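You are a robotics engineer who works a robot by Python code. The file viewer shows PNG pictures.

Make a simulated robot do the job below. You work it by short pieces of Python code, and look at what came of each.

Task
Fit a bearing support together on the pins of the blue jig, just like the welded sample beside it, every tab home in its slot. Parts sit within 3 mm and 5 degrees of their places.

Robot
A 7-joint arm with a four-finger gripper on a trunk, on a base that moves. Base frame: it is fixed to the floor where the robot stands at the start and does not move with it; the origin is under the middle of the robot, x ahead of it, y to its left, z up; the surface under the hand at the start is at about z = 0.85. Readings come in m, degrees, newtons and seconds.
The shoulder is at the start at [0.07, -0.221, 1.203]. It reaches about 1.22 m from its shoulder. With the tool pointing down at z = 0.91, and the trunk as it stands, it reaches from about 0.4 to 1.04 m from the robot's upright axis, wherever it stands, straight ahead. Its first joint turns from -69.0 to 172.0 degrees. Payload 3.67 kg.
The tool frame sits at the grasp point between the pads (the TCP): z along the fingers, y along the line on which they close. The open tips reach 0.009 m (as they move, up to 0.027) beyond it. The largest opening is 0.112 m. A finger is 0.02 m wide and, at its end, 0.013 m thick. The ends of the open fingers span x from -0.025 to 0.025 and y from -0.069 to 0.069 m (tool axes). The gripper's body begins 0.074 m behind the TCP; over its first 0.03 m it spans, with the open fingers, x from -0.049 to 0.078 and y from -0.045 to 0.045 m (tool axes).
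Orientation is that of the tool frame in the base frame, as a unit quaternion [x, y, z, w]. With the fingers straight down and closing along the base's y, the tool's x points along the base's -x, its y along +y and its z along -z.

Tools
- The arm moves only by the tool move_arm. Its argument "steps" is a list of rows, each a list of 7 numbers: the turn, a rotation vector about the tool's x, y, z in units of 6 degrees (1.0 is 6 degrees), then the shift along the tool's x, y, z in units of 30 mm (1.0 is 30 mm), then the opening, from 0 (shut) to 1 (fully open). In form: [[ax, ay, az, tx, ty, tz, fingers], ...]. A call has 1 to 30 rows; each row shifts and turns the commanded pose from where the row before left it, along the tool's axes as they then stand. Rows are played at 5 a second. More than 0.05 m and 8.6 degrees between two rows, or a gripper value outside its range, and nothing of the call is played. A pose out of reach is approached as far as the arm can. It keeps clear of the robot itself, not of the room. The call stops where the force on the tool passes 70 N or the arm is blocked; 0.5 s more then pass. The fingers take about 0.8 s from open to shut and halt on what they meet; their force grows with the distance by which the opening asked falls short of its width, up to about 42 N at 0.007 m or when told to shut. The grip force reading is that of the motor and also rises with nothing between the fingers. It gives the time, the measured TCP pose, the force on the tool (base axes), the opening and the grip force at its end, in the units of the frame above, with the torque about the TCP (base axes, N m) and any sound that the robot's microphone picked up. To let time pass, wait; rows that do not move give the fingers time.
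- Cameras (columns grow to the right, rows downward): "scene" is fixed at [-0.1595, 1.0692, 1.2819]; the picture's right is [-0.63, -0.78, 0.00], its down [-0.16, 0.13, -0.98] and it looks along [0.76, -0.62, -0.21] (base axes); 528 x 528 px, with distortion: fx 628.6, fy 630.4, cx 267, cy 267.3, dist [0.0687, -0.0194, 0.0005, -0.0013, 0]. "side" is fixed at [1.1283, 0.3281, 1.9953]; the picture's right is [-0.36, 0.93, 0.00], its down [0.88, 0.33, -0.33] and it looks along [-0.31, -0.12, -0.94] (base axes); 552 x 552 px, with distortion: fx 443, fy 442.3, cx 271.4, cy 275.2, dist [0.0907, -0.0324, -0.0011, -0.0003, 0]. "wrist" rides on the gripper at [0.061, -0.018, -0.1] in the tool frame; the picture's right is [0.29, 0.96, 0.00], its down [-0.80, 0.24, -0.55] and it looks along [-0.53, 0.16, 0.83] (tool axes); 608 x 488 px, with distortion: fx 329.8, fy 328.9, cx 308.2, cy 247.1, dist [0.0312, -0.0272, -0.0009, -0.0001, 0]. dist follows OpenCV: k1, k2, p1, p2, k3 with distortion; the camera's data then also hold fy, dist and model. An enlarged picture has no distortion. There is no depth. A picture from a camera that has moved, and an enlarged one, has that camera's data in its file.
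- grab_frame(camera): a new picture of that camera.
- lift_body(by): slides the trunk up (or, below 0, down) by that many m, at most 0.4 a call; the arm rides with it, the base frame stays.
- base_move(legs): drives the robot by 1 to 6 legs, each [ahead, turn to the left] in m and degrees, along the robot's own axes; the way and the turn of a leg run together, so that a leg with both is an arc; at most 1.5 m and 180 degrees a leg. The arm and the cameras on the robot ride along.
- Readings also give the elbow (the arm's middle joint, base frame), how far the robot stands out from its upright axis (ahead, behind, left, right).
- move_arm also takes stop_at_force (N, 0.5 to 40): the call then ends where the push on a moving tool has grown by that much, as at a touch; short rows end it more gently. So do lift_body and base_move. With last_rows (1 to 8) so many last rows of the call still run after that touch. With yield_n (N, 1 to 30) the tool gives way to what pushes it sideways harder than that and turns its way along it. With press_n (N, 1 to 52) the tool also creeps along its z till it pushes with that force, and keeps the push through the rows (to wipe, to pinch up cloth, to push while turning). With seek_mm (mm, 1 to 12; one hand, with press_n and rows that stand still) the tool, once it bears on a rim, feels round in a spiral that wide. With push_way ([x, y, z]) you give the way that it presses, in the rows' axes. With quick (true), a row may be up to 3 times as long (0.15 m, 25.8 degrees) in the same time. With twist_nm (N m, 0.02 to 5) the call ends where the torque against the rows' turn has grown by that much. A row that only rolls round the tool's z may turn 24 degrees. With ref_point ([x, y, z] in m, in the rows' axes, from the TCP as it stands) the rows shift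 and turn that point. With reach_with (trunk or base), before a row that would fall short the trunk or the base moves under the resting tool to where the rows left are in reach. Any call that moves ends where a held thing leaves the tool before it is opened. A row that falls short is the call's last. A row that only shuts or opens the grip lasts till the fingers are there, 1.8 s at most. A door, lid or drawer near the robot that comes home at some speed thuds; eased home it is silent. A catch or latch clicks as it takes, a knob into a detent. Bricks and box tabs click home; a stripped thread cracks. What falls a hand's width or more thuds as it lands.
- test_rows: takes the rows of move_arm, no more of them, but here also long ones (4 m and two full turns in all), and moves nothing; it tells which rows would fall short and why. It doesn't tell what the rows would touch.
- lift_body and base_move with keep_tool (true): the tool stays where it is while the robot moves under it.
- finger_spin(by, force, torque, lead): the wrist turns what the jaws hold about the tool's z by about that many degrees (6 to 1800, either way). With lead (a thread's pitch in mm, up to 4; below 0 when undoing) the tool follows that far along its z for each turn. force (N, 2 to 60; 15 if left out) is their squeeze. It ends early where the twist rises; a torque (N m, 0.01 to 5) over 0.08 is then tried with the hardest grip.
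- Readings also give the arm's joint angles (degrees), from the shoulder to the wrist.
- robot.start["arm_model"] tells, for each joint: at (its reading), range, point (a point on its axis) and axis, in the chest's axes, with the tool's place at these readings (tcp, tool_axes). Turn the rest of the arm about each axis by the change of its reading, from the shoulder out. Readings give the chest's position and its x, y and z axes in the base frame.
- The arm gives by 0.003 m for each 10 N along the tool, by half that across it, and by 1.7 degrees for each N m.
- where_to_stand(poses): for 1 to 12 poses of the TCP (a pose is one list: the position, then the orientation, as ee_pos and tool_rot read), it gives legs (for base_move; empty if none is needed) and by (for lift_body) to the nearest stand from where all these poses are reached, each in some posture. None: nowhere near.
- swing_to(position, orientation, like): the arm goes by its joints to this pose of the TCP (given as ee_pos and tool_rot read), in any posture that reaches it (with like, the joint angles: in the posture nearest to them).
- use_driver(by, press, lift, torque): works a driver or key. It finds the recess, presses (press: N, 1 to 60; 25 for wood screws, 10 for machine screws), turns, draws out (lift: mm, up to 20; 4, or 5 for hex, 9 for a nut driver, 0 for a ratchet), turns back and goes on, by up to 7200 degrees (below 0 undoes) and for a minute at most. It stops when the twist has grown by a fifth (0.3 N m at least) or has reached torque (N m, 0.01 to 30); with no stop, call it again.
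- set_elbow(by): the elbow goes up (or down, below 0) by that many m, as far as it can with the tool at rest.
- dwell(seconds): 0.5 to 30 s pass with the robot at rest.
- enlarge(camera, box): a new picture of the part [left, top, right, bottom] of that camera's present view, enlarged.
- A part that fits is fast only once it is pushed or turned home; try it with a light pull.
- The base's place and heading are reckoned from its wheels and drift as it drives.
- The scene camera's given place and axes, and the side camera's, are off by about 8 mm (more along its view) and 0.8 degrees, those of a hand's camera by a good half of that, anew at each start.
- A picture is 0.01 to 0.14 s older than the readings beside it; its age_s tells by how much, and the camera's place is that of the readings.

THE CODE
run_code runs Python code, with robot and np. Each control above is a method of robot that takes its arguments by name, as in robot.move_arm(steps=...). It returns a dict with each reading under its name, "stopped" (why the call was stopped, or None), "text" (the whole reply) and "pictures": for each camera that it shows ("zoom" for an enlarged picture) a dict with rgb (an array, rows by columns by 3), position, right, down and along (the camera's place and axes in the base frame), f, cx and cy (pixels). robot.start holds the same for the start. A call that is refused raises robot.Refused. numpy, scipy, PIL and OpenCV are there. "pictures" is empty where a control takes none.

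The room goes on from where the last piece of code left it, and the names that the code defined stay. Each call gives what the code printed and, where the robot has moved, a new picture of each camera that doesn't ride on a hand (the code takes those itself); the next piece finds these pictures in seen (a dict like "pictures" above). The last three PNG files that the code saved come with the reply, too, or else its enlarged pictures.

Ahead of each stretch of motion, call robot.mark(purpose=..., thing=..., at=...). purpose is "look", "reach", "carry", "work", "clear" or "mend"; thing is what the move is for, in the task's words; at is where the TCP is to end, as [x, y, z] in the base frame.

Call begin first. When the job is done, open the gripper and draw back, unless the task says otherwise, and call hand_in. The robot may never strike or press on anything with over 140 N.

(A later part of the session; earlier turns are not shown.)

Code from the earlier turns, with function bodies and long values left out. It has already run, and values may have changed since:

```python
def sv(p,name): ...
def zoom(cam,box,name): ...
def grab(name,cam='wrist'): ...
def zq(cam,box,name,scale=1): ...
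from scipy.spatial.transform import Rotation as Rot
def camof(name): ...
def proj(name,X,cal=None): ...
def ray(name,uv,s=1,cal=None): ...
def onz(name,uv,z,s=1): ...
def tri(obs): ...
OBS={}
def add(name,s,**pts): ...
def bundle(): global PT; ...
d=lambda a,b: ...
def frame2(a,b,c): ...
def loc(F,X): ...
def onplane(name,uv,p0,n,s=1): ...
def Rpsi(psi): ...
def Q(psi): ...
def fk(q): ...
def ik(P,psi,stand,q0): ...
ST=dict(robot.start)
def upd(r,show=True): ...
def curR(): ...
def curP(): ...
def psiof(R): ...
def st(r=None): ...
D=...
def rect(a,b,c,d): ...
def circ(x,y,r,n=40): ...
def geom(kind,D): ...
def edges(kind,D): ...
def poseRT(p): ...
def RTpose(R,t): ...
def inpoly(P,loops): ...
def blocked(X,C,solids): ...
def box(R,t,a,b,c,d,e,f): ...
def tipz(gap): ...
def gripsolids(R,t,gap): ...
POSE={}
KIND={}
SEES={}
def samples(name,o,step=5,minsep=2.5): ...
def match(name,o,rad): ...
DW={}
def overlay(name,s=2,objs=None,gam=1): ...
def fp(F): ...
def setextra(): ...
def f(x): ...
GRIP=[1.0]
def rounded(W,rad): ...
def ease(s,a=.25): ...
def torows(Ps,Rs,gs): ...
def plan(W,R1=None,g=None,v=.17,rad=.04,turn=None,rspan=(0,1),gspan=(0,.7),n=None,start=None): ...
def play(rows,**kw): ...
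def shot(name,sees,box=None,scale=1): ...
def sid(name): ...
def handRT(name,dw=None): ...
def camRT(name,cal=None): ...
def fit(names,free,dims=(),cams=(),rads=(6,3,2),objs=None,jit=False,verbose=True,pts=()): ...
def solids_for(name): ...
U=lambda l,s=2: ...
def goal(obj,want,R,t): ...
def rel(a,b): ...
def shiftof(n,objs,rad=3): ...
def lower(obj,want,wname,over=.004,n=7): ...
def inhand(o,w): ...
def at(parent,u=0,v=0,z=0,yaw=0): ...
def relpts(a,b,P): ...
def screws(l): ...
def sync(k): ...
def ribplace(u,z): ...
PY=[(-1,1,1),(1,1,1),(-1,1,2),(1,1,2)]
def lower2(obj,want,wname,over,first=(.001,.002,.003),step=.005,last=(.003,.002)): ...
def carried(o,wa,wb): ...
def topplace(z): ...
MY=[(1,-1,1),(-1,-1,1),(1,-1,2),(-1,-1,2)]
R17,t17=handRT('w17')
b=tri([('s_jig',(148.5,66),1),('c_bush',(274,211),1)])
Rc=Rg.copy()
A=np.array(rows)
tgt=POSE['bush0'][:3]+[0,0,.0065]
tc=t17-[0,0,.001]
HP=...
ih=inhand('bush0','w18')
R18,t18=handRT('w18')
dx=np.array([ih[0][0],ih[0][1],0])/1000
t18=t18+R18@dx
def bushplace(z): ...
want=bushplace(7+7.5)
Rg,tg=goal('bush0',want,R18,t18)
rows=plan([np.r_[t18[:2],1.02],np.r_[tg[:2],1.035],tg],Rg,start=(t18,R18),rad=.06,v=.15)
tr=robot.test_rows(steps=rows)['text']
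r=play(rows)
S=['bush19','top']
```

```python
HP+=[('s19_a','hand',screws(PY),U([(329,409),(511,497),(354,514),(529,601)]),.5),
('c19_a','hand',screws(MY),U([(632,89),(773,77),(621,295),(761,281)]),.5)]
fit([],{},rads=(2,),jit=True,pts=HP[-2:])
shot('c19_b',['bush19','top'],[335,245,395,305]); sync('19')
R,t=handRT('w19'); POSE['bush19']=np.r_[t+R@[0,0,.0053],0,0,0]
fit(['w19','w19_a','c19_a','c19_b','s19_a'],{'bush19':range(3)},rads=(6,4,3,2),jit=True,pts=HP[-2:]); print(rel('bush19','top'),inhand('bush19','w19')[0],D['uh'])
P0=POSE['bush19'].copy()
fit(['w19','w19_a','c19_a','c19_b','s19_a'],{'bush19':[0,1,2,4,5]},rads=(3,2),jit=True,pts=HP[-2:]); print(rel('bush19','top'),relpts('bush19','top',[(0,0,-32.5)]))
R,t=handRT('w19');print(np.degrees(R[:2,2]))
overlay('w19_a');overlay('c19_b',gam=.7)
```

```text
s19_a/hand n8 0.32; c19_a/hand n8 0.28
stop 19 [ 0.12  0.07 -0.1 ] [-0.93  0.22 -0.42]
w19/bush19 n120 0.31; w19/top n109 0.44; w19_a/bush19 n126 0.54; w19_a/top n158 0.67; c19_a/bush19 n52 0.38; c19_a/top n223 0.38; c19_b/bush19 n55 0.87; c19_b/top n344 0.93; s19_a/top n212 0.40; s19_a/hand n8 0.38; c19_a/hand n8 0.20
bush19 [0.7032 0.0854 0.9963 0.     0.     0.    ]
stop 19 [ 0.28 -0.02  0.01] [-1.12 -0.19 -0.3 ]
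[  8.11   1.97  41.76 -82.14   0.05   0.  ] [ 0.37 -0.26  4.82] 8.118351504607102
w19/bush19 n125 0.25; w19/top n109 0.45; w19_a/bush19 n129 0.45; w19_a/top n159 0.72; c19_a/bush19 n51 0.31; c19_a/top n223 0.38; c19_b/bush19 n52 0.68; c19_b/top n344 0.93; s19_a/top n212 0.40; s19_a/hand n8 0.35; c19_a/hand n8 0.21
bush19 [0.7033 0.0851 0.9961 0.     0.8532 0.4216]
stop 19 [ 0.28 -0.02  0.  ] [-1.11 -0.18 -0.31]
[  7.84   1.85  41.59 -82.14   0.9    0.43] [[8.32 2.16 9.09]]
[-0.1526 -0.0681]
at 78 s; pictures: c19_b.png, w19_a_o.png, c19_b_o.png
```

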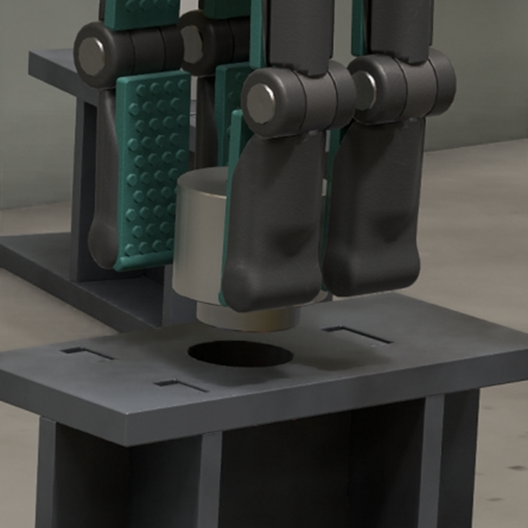

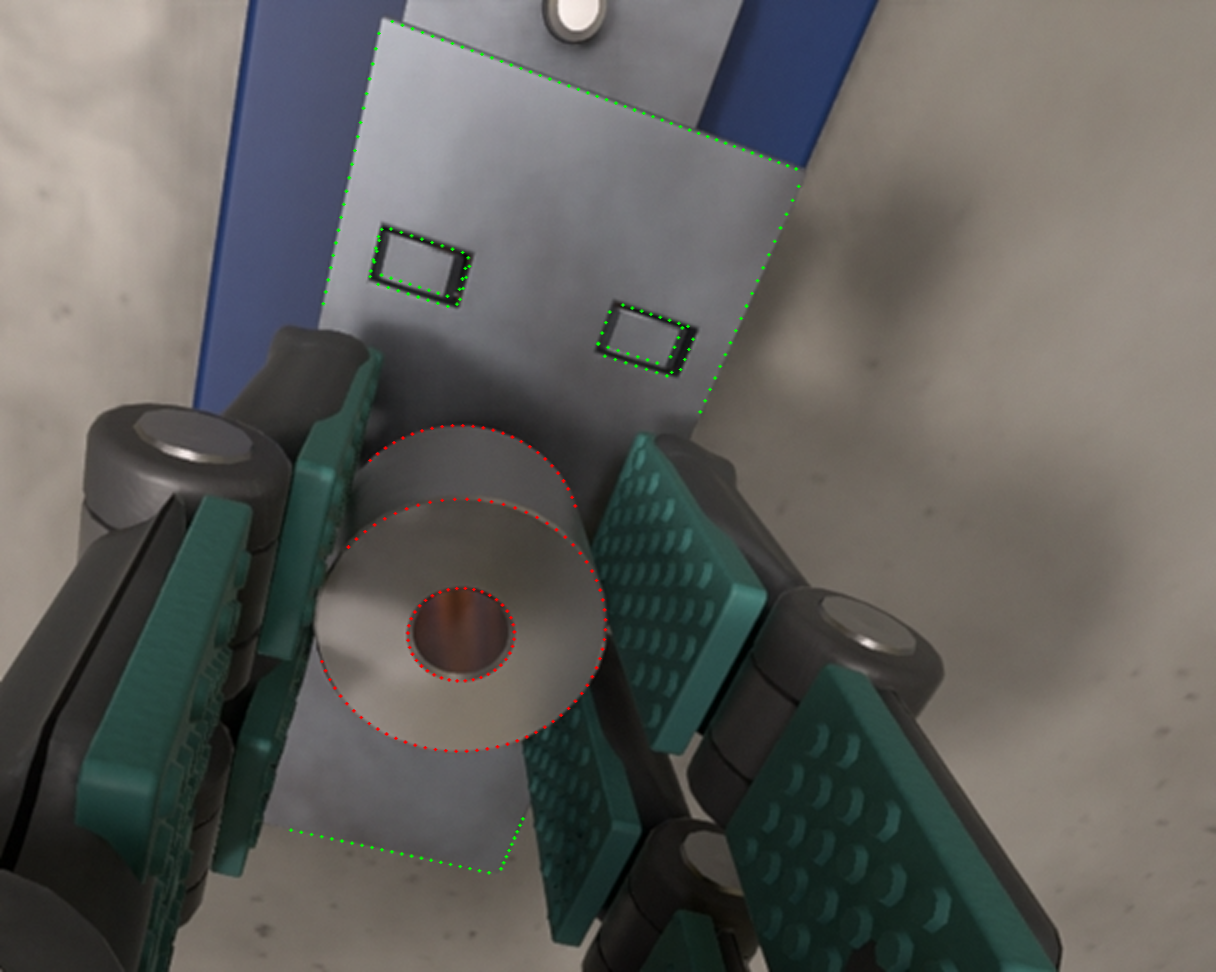

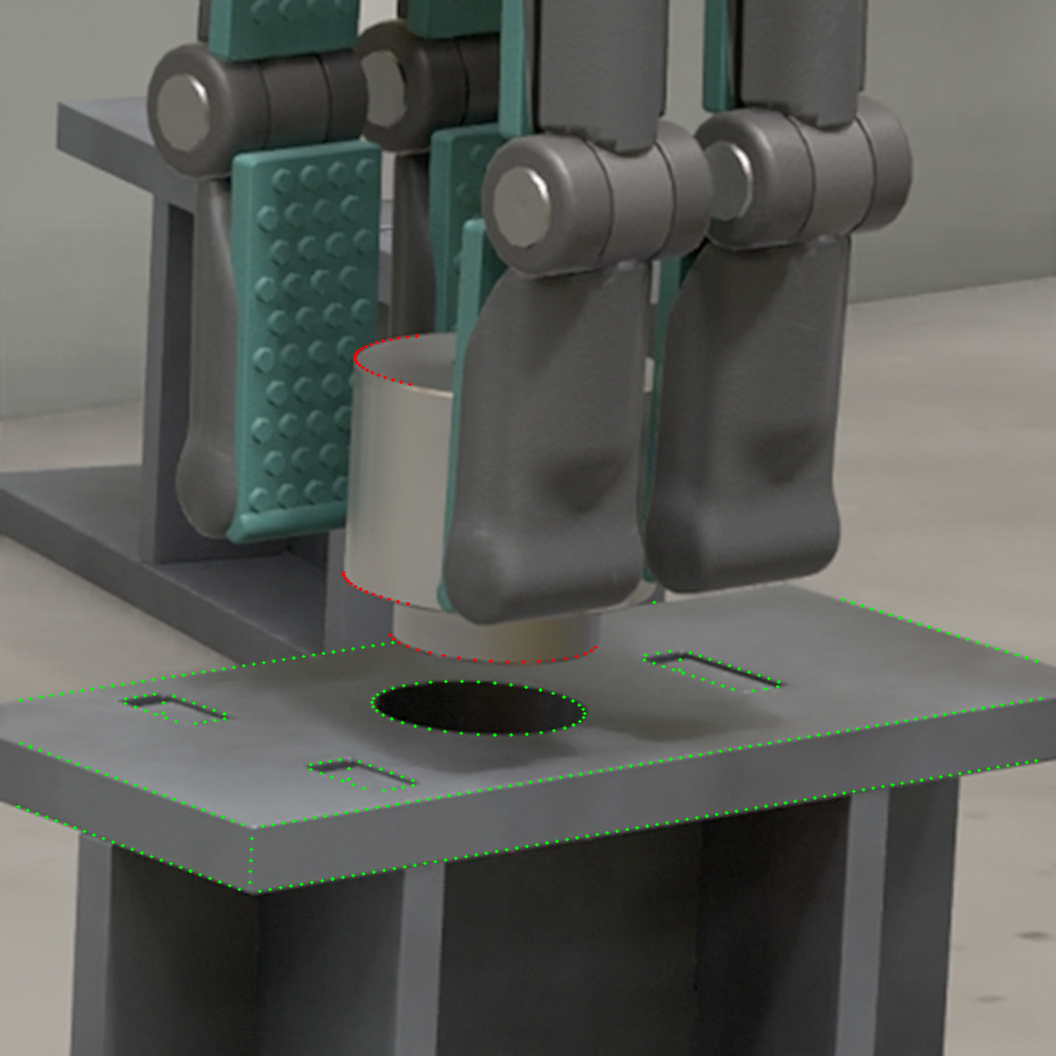

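```python
POSE['bush19']=P0+np.r_[poseRT(POSE['top'])[0]@[.0001,.0001,0],0,0,0]
R,t=handRT('w19'); Rg,tg=goal('bush19',bushplace(0),R,t)
Ps=np.array([t]+[np.r_[tg[:2],t[2]-z] for z in(.002,.005,.007)])
robot.mark(purpose='carry',thing='bush',at=list(tg))
r=play(torows(Ps,[R]*4,[.2]*4))
S=['bush20','top'];KIND['bush20']='bush'; POSE['bush20']=bushplace(9)
shot('w20',S); shot('w20_a',S,[150,0,570,337]); shot('c20_a',S,[308,196,418,306]); shot('s20_a',S,[190,178,282,270]); shot('c20_b',S,[335,245,395,305]); sync('20')
Rr,tr_=handRT('w20',{}); DW['20']=np.r_[Rot.from_matrix(Rr.T@R).as_rotvec(),Rr.T@(Ps[-1]-tr_)]
fit(['w20','w20_a','c20_a','c20_b'],{'bush20':range(3)},rads=(5,3,2),jit=True); print(rel('bush20','top'),inhand('bush20','w20')[0])
overlay('w20_a');overlay('c20_b',gam=.7)
```

```text
t 79.4 pos [0.7045 0.0842 0.9939] psi 82.13 ztilt [-0.01 -0.16] F [-0.1, 0.8, -1.9] T [0.01, 0.02, 0.0] gap 0.0343 grip 42.2 stop None
   q [144.8, -8.5, -10.1, 116.0, 24.0, -32.2, 101.7]
   > joints allow a turn about the tool's z of: [30.0, -350.0]
w20/bush20 n117 0.32; w20/top n114 0.48; w20_a/bush20 n122 0.61; w20_a/top n168 0.49; c20_a/bush20 n55 0.41; c20_a/top n204 0.38; c20_b/bush20 n55 0.89; c20_b/top n317 0.99
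bush20 [0.7052 0.0848 0.9886 0.     0.     0.    ]
stop 20 [-0.04 -0.12  0.06] [-0.4  -0.41 -0.03]
[  7.74  -0.08  34.12 -82.14   0.05   0.  ] [ 0.3  -0.23  4.87]
at 79 s; pictures: scene, side, c20_b.png, w20_a_o.png, c20_b_o.png
```

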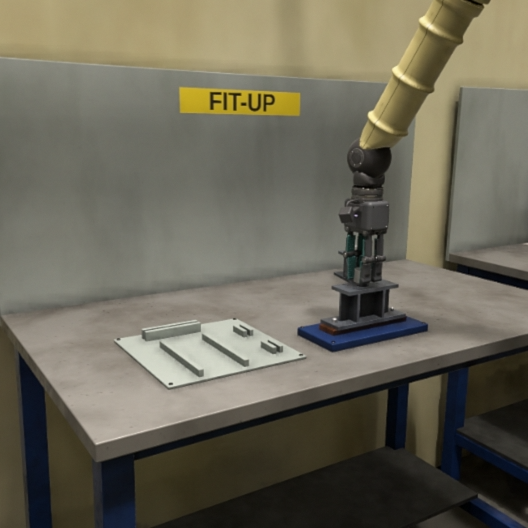

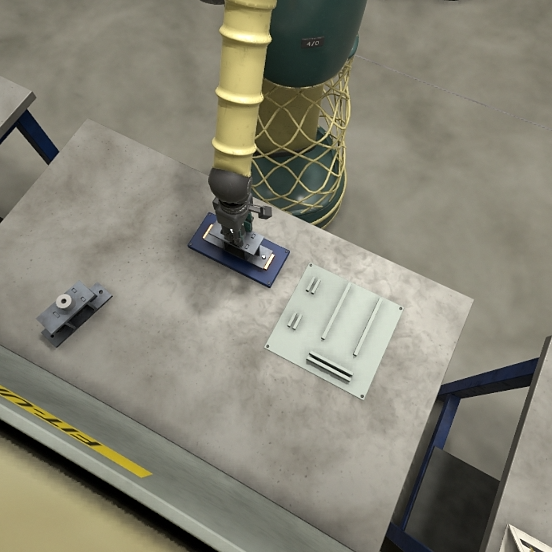

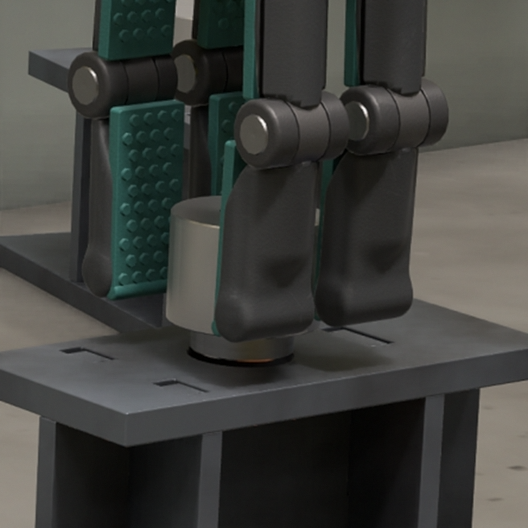

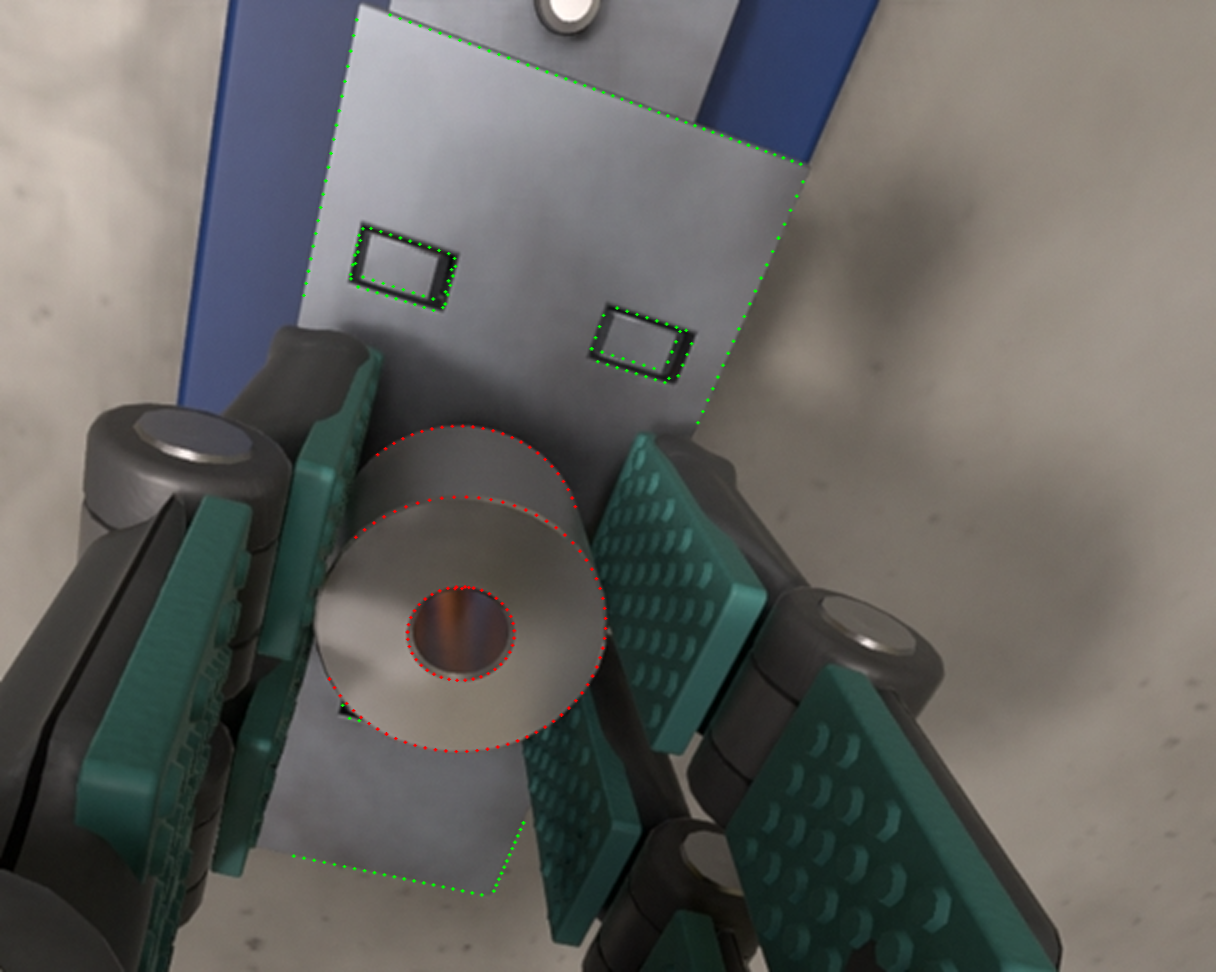

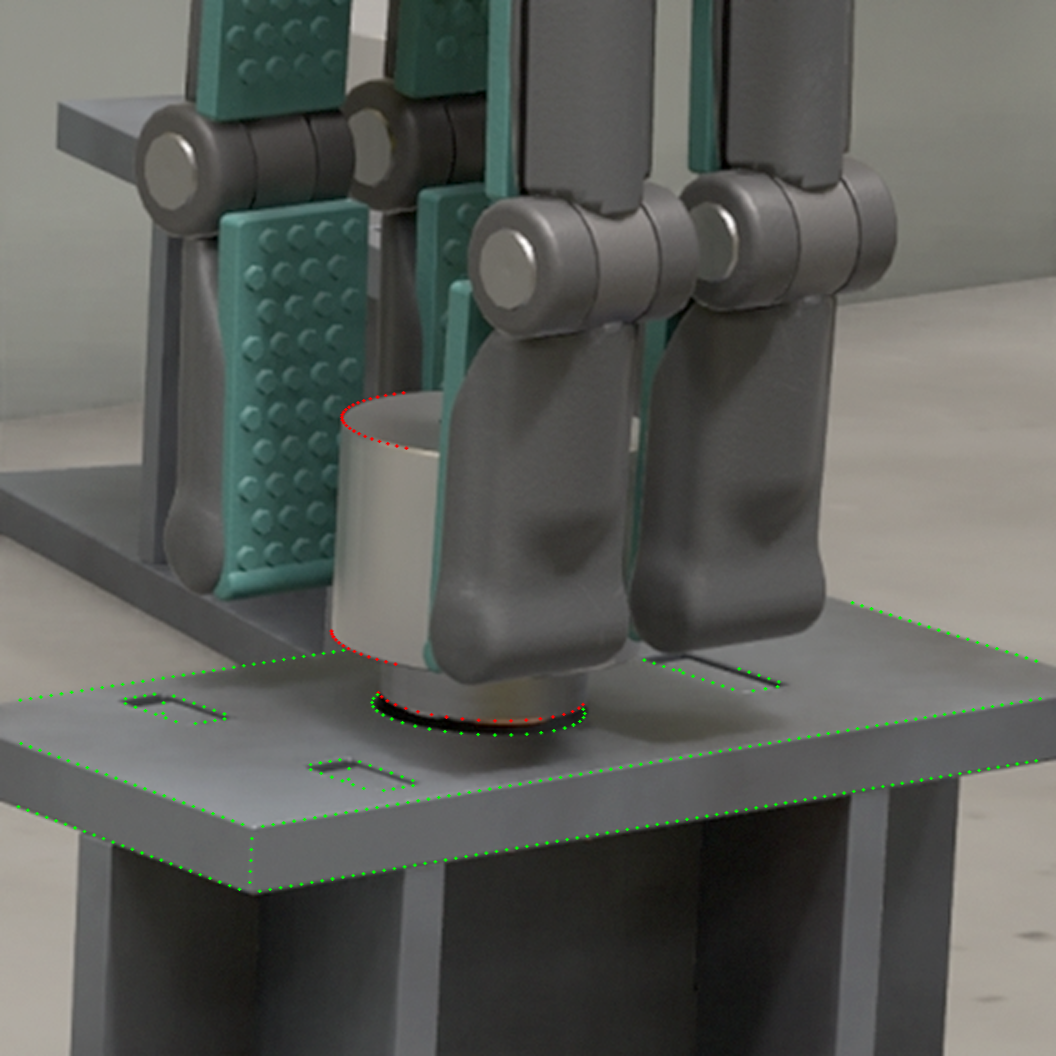

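```python
robot.mark(purpose='carry',thing='bush',at=list(tg))
r=play([[0,0,0,.011,0,.025,.2],[0,0,0,0,0,.045,.2]]+[[0,0,0,0,0,.07,.2]]*4,stop_at_force=10)
S=['bush21','top'];KIND['bush21']='bush'; POSE['bush21']=bushplace(0)
shot('w21',S); shot('w21_a',S,[150,0,570,337]); shot('c21_b',S,[335,245,395,305],2); sync('21')
```

```text
t 80.8 pos [0.7049 0.0846 0.9855] psi 82.13 ztilt [-0.01 -0.16] F [-1.8, 0.0, 6.2] T [-0.01, 0.04, 0.01] gap 0.0343 grip 41.2 stop None
   q [144.0, -8.3, -10.0, 115.9, 24.2, -31.5, 101.5]
   > joints allow a turn about the tool's z of: [30.0, -350.0]
at 81 s; pictures: scene, side, w21.png, w21_a.png, c21_b.png
```

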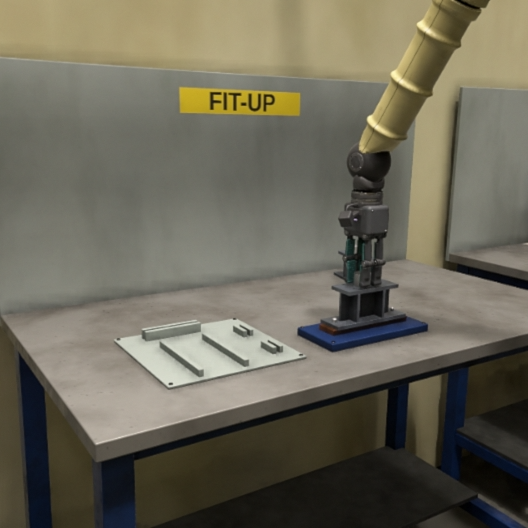

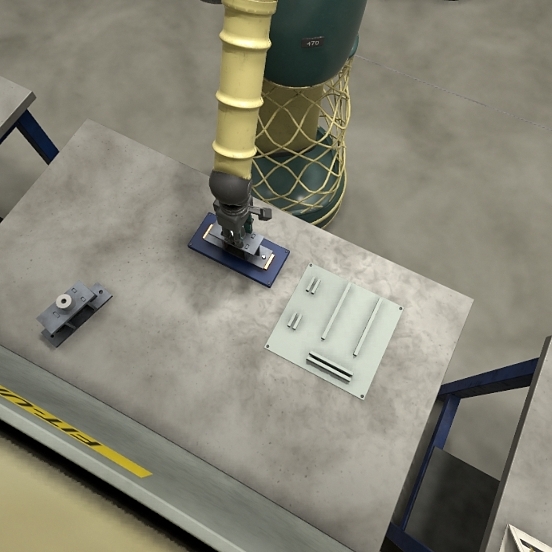

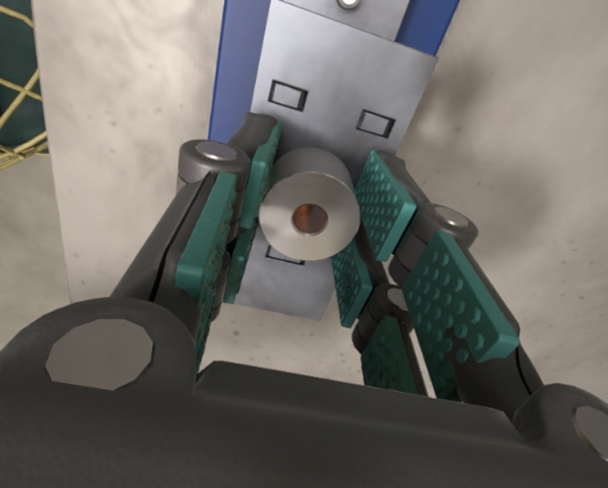

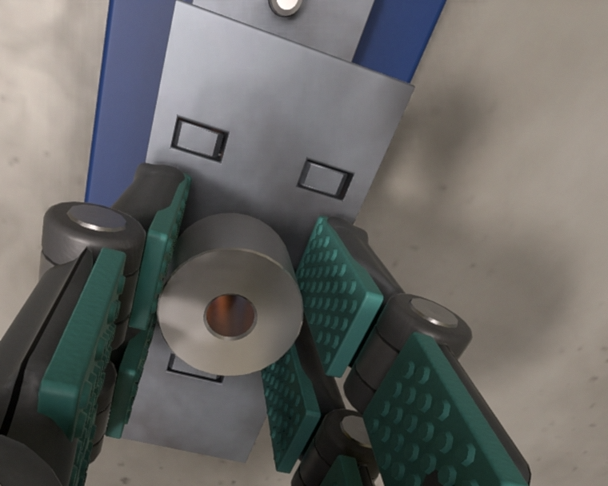

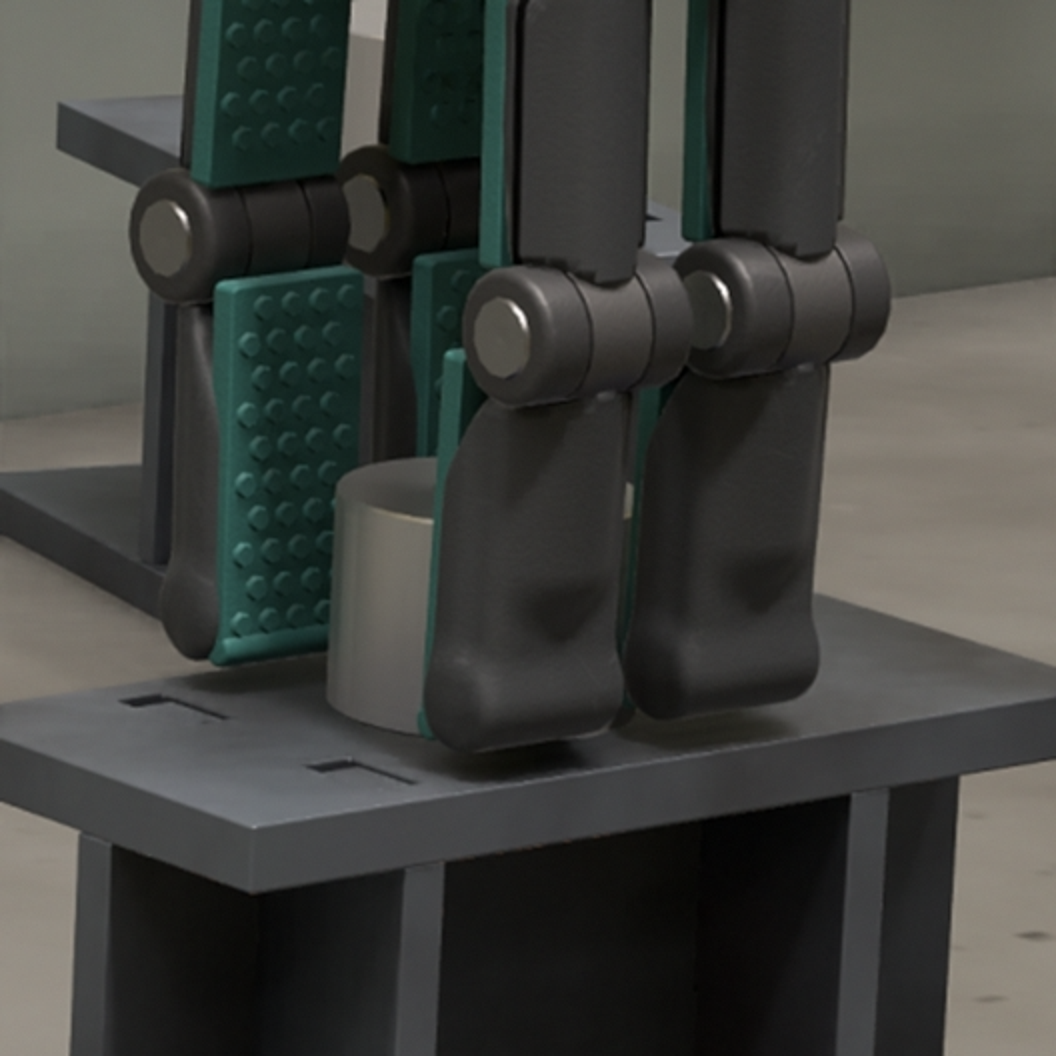

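```python
t=curP(); end=np.array([0.645,0.075,1.10])
GRIP[0]=.52
rows=plan([np.r_[t[:2],1.075],end],g=1.0,gspan=(.4,1),rad=.04,v=.14)
tr=robot.test_rows(steps=rows)['text']; print(tr); assert 'every row' in tr
robot.mark(purpose='clear',thing='bush',at=list(end))
r=play([[0,0,0,0,0,0,.52]]+rows)
POSE['bush']=bushplace(0);KIND['bush']='bush'
S=['bush','top','ribA','ribB','web','base']
shot('c22_j',S,[310,238,420,348],2); shot('s22_j',S,[192,196,284,288],2)
fit(['c22_j','s22_j'],{'bush':[0,1,2,4,5],'top':range(6),'web':range(6),'ribA':range(6),'ribB':range(6),'base':range(6)},rads=(3,2),verbose=False)
for o in S[:-1]: print(o,rel(o,'base'))
print('base',rel('base','jig'))
# the sample, by the same models
P={k:tri(OBS[k]) for k in('S5','S6','S7')}; POSE['Sbase']=fp(frame2(P['S7'],P['S6'],(P['S5']+P['S7'])/2));KIND['Sbase']='base'
for o in S[:-1]:
    q=rel(o,'base'); POSE['S'+o]=at('Sbase',*q[:4]); KIND['S'+o]=KIND[o]
SEES['s_sample']=SEES['c_sample']=['S'+o for o in S]
fit(['s_sample','c_sample'],{'S'+o:range(3 if o=='bush' else 4) for o in S},rads=(4,3,2),verbose=False)
for o in S[:-1]: print('sample',o,rel('S'+o,'Sbase'))
overlay('s_sample',gam=.7)
```

```text
every row is in reach
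t 83.5 pos [0.6436 0.0746 1.0989] psi 82.13 ztilt [ 0.32 -0.02] F [-0.1, -1.2, 1.0] T [-0.02, 0.0, 0.0] gap 0.1116 grip 0.2 stop None
   q [158.7, -12.7, -9.9, 122.7, 23.9, -40.0, 102.2]
   > joints allow a turn about the tool's z of: [10.0, -350.0]
bush [  7.72  -1.28  93.73 -82.34  -0.35  -0.6 ]
top [ 0.18 -0.85 67.82 -0.15  0.14  0.  ]
ribA [-27.42  -0.23  59.85 -90.33   0.13   0.36]
ribB [ 40.02  -0.38  59.88 -90.56   0.09   0.45]
web [ 0.15 -0.14 59.76  0.08  0.39 -0.1 ]
base [ 0.43 -0.09  8.37 -0.05 -0.12  0.04]
sample bush [  7.6    0.16  94.02 -82.51   0.     0.  ]
sample top [-0.52  0.19 67.76  0.01  0.    0.  ]
sample ribA [-28.18   0.35  59.42 -89.84   0.     0.  ]
sample ribB [ 39.53   0.12  59.69 -89.75   0.     0.  ]
sample web [ 0.27  0.22 59.95 -0.37  0.    0.  ]
at 84 s; pictures: scene, side, c22_j.png, s22_j.png, s_sample_o.png
```

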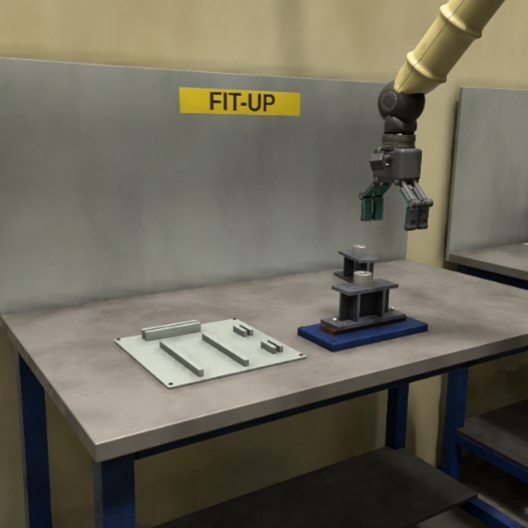

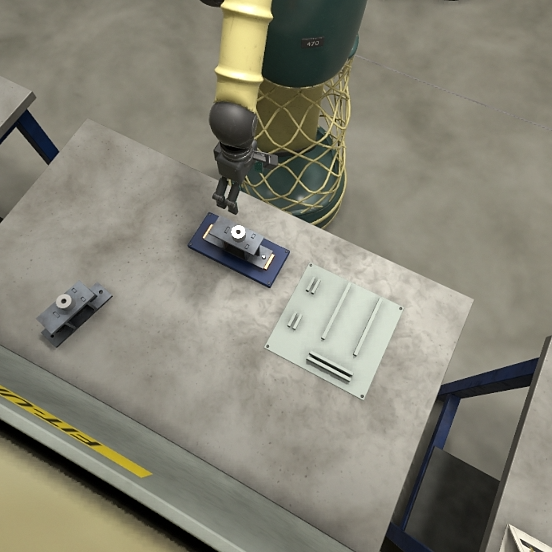

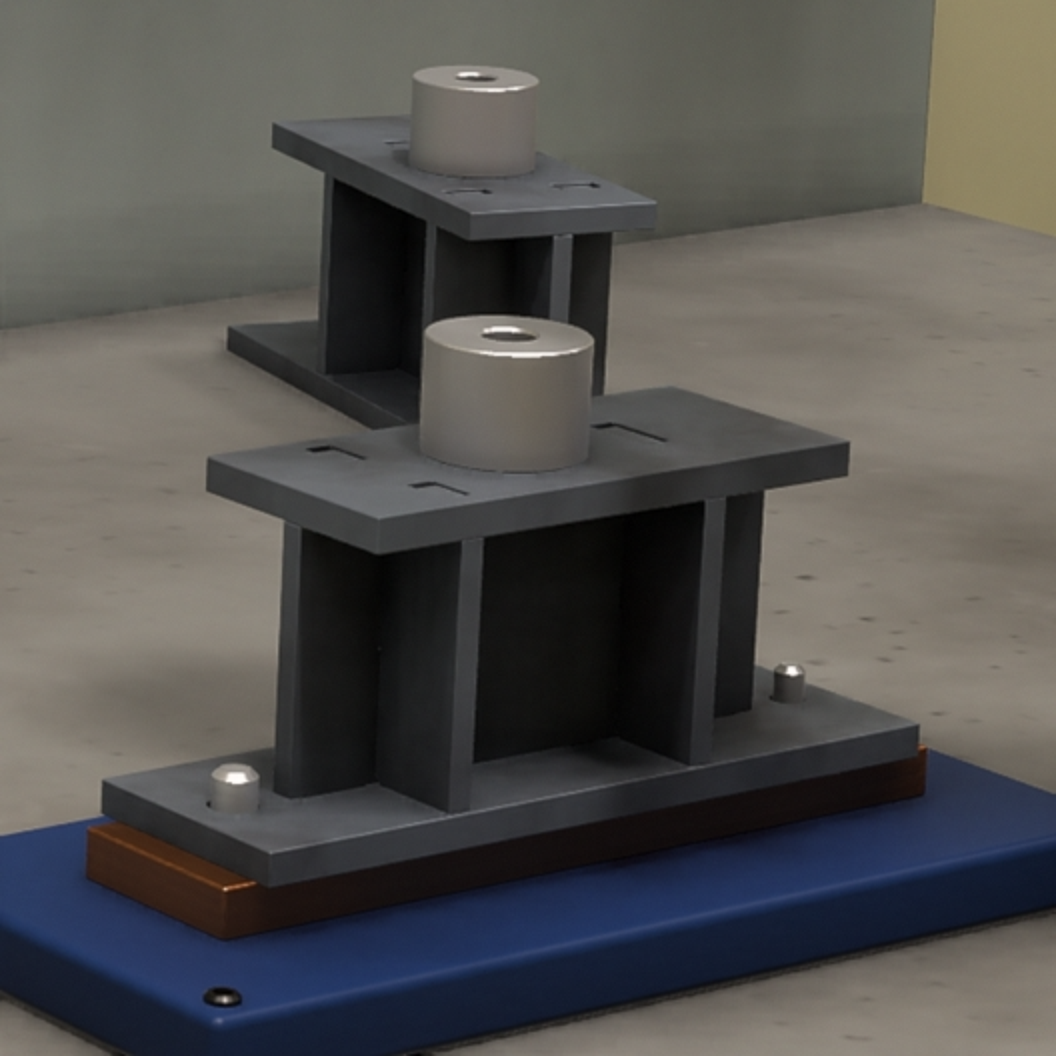

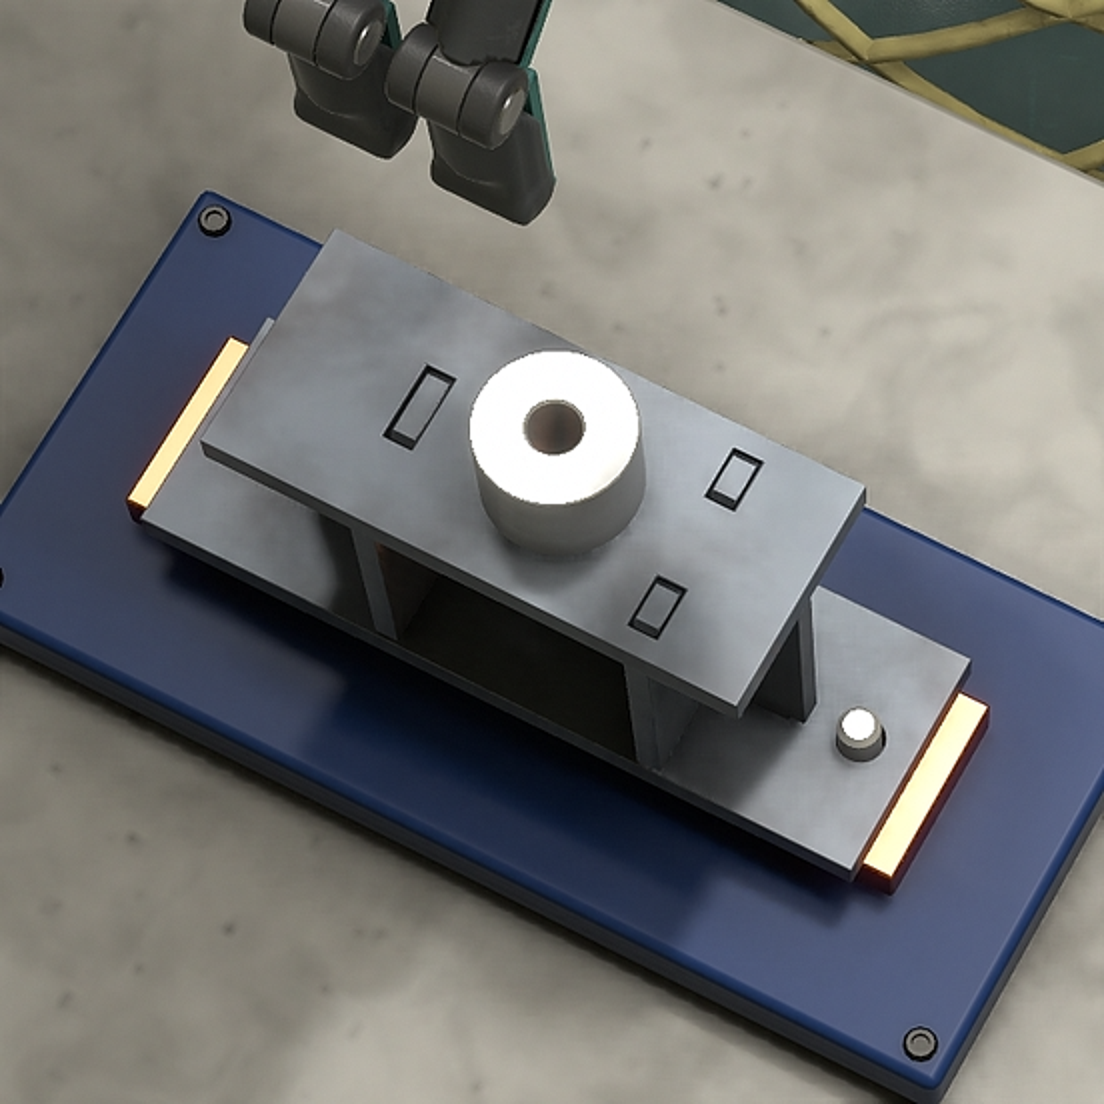

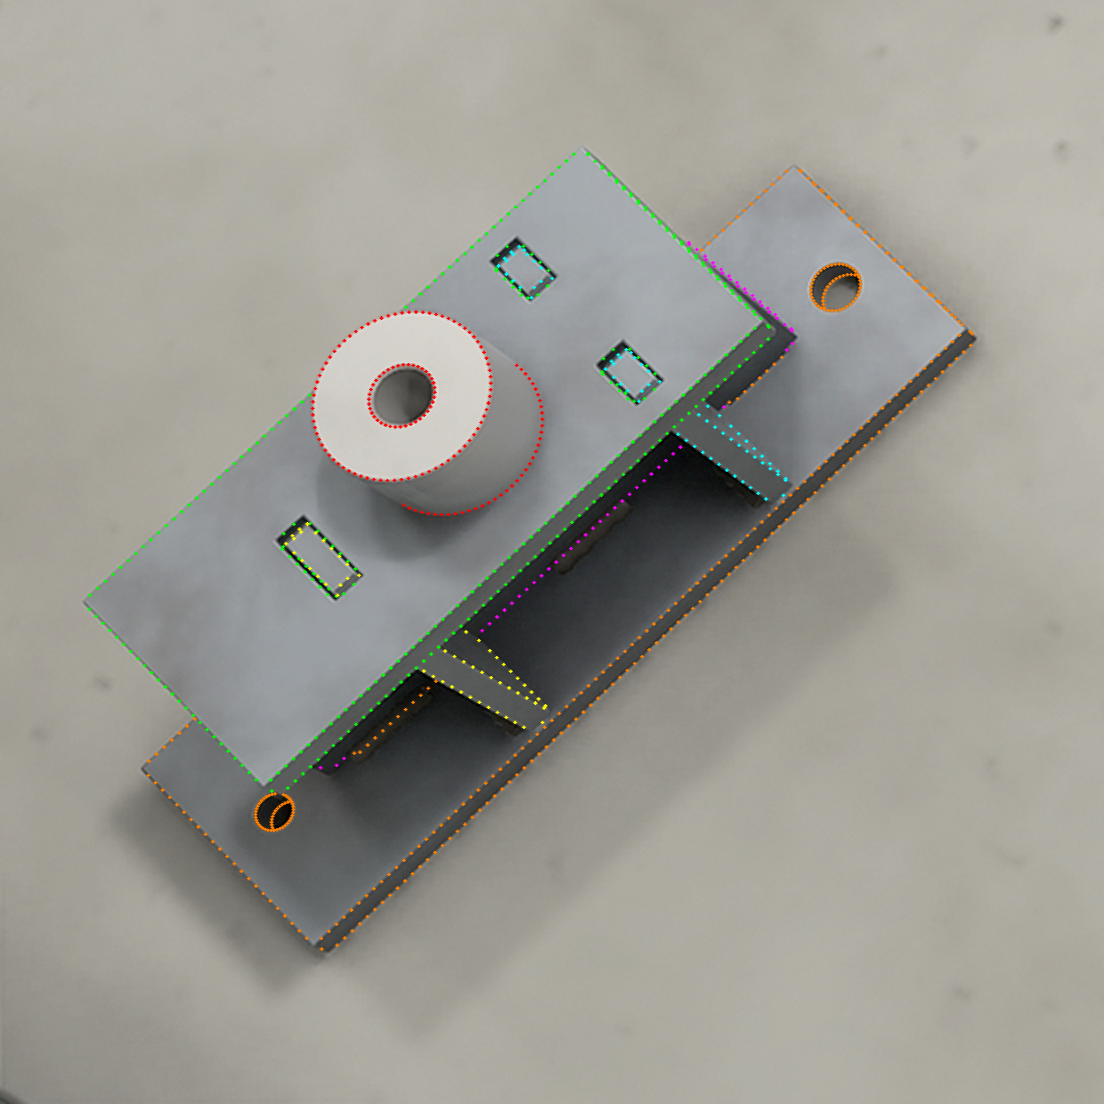

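Request:
hand_in()

```text
Handed in.
```

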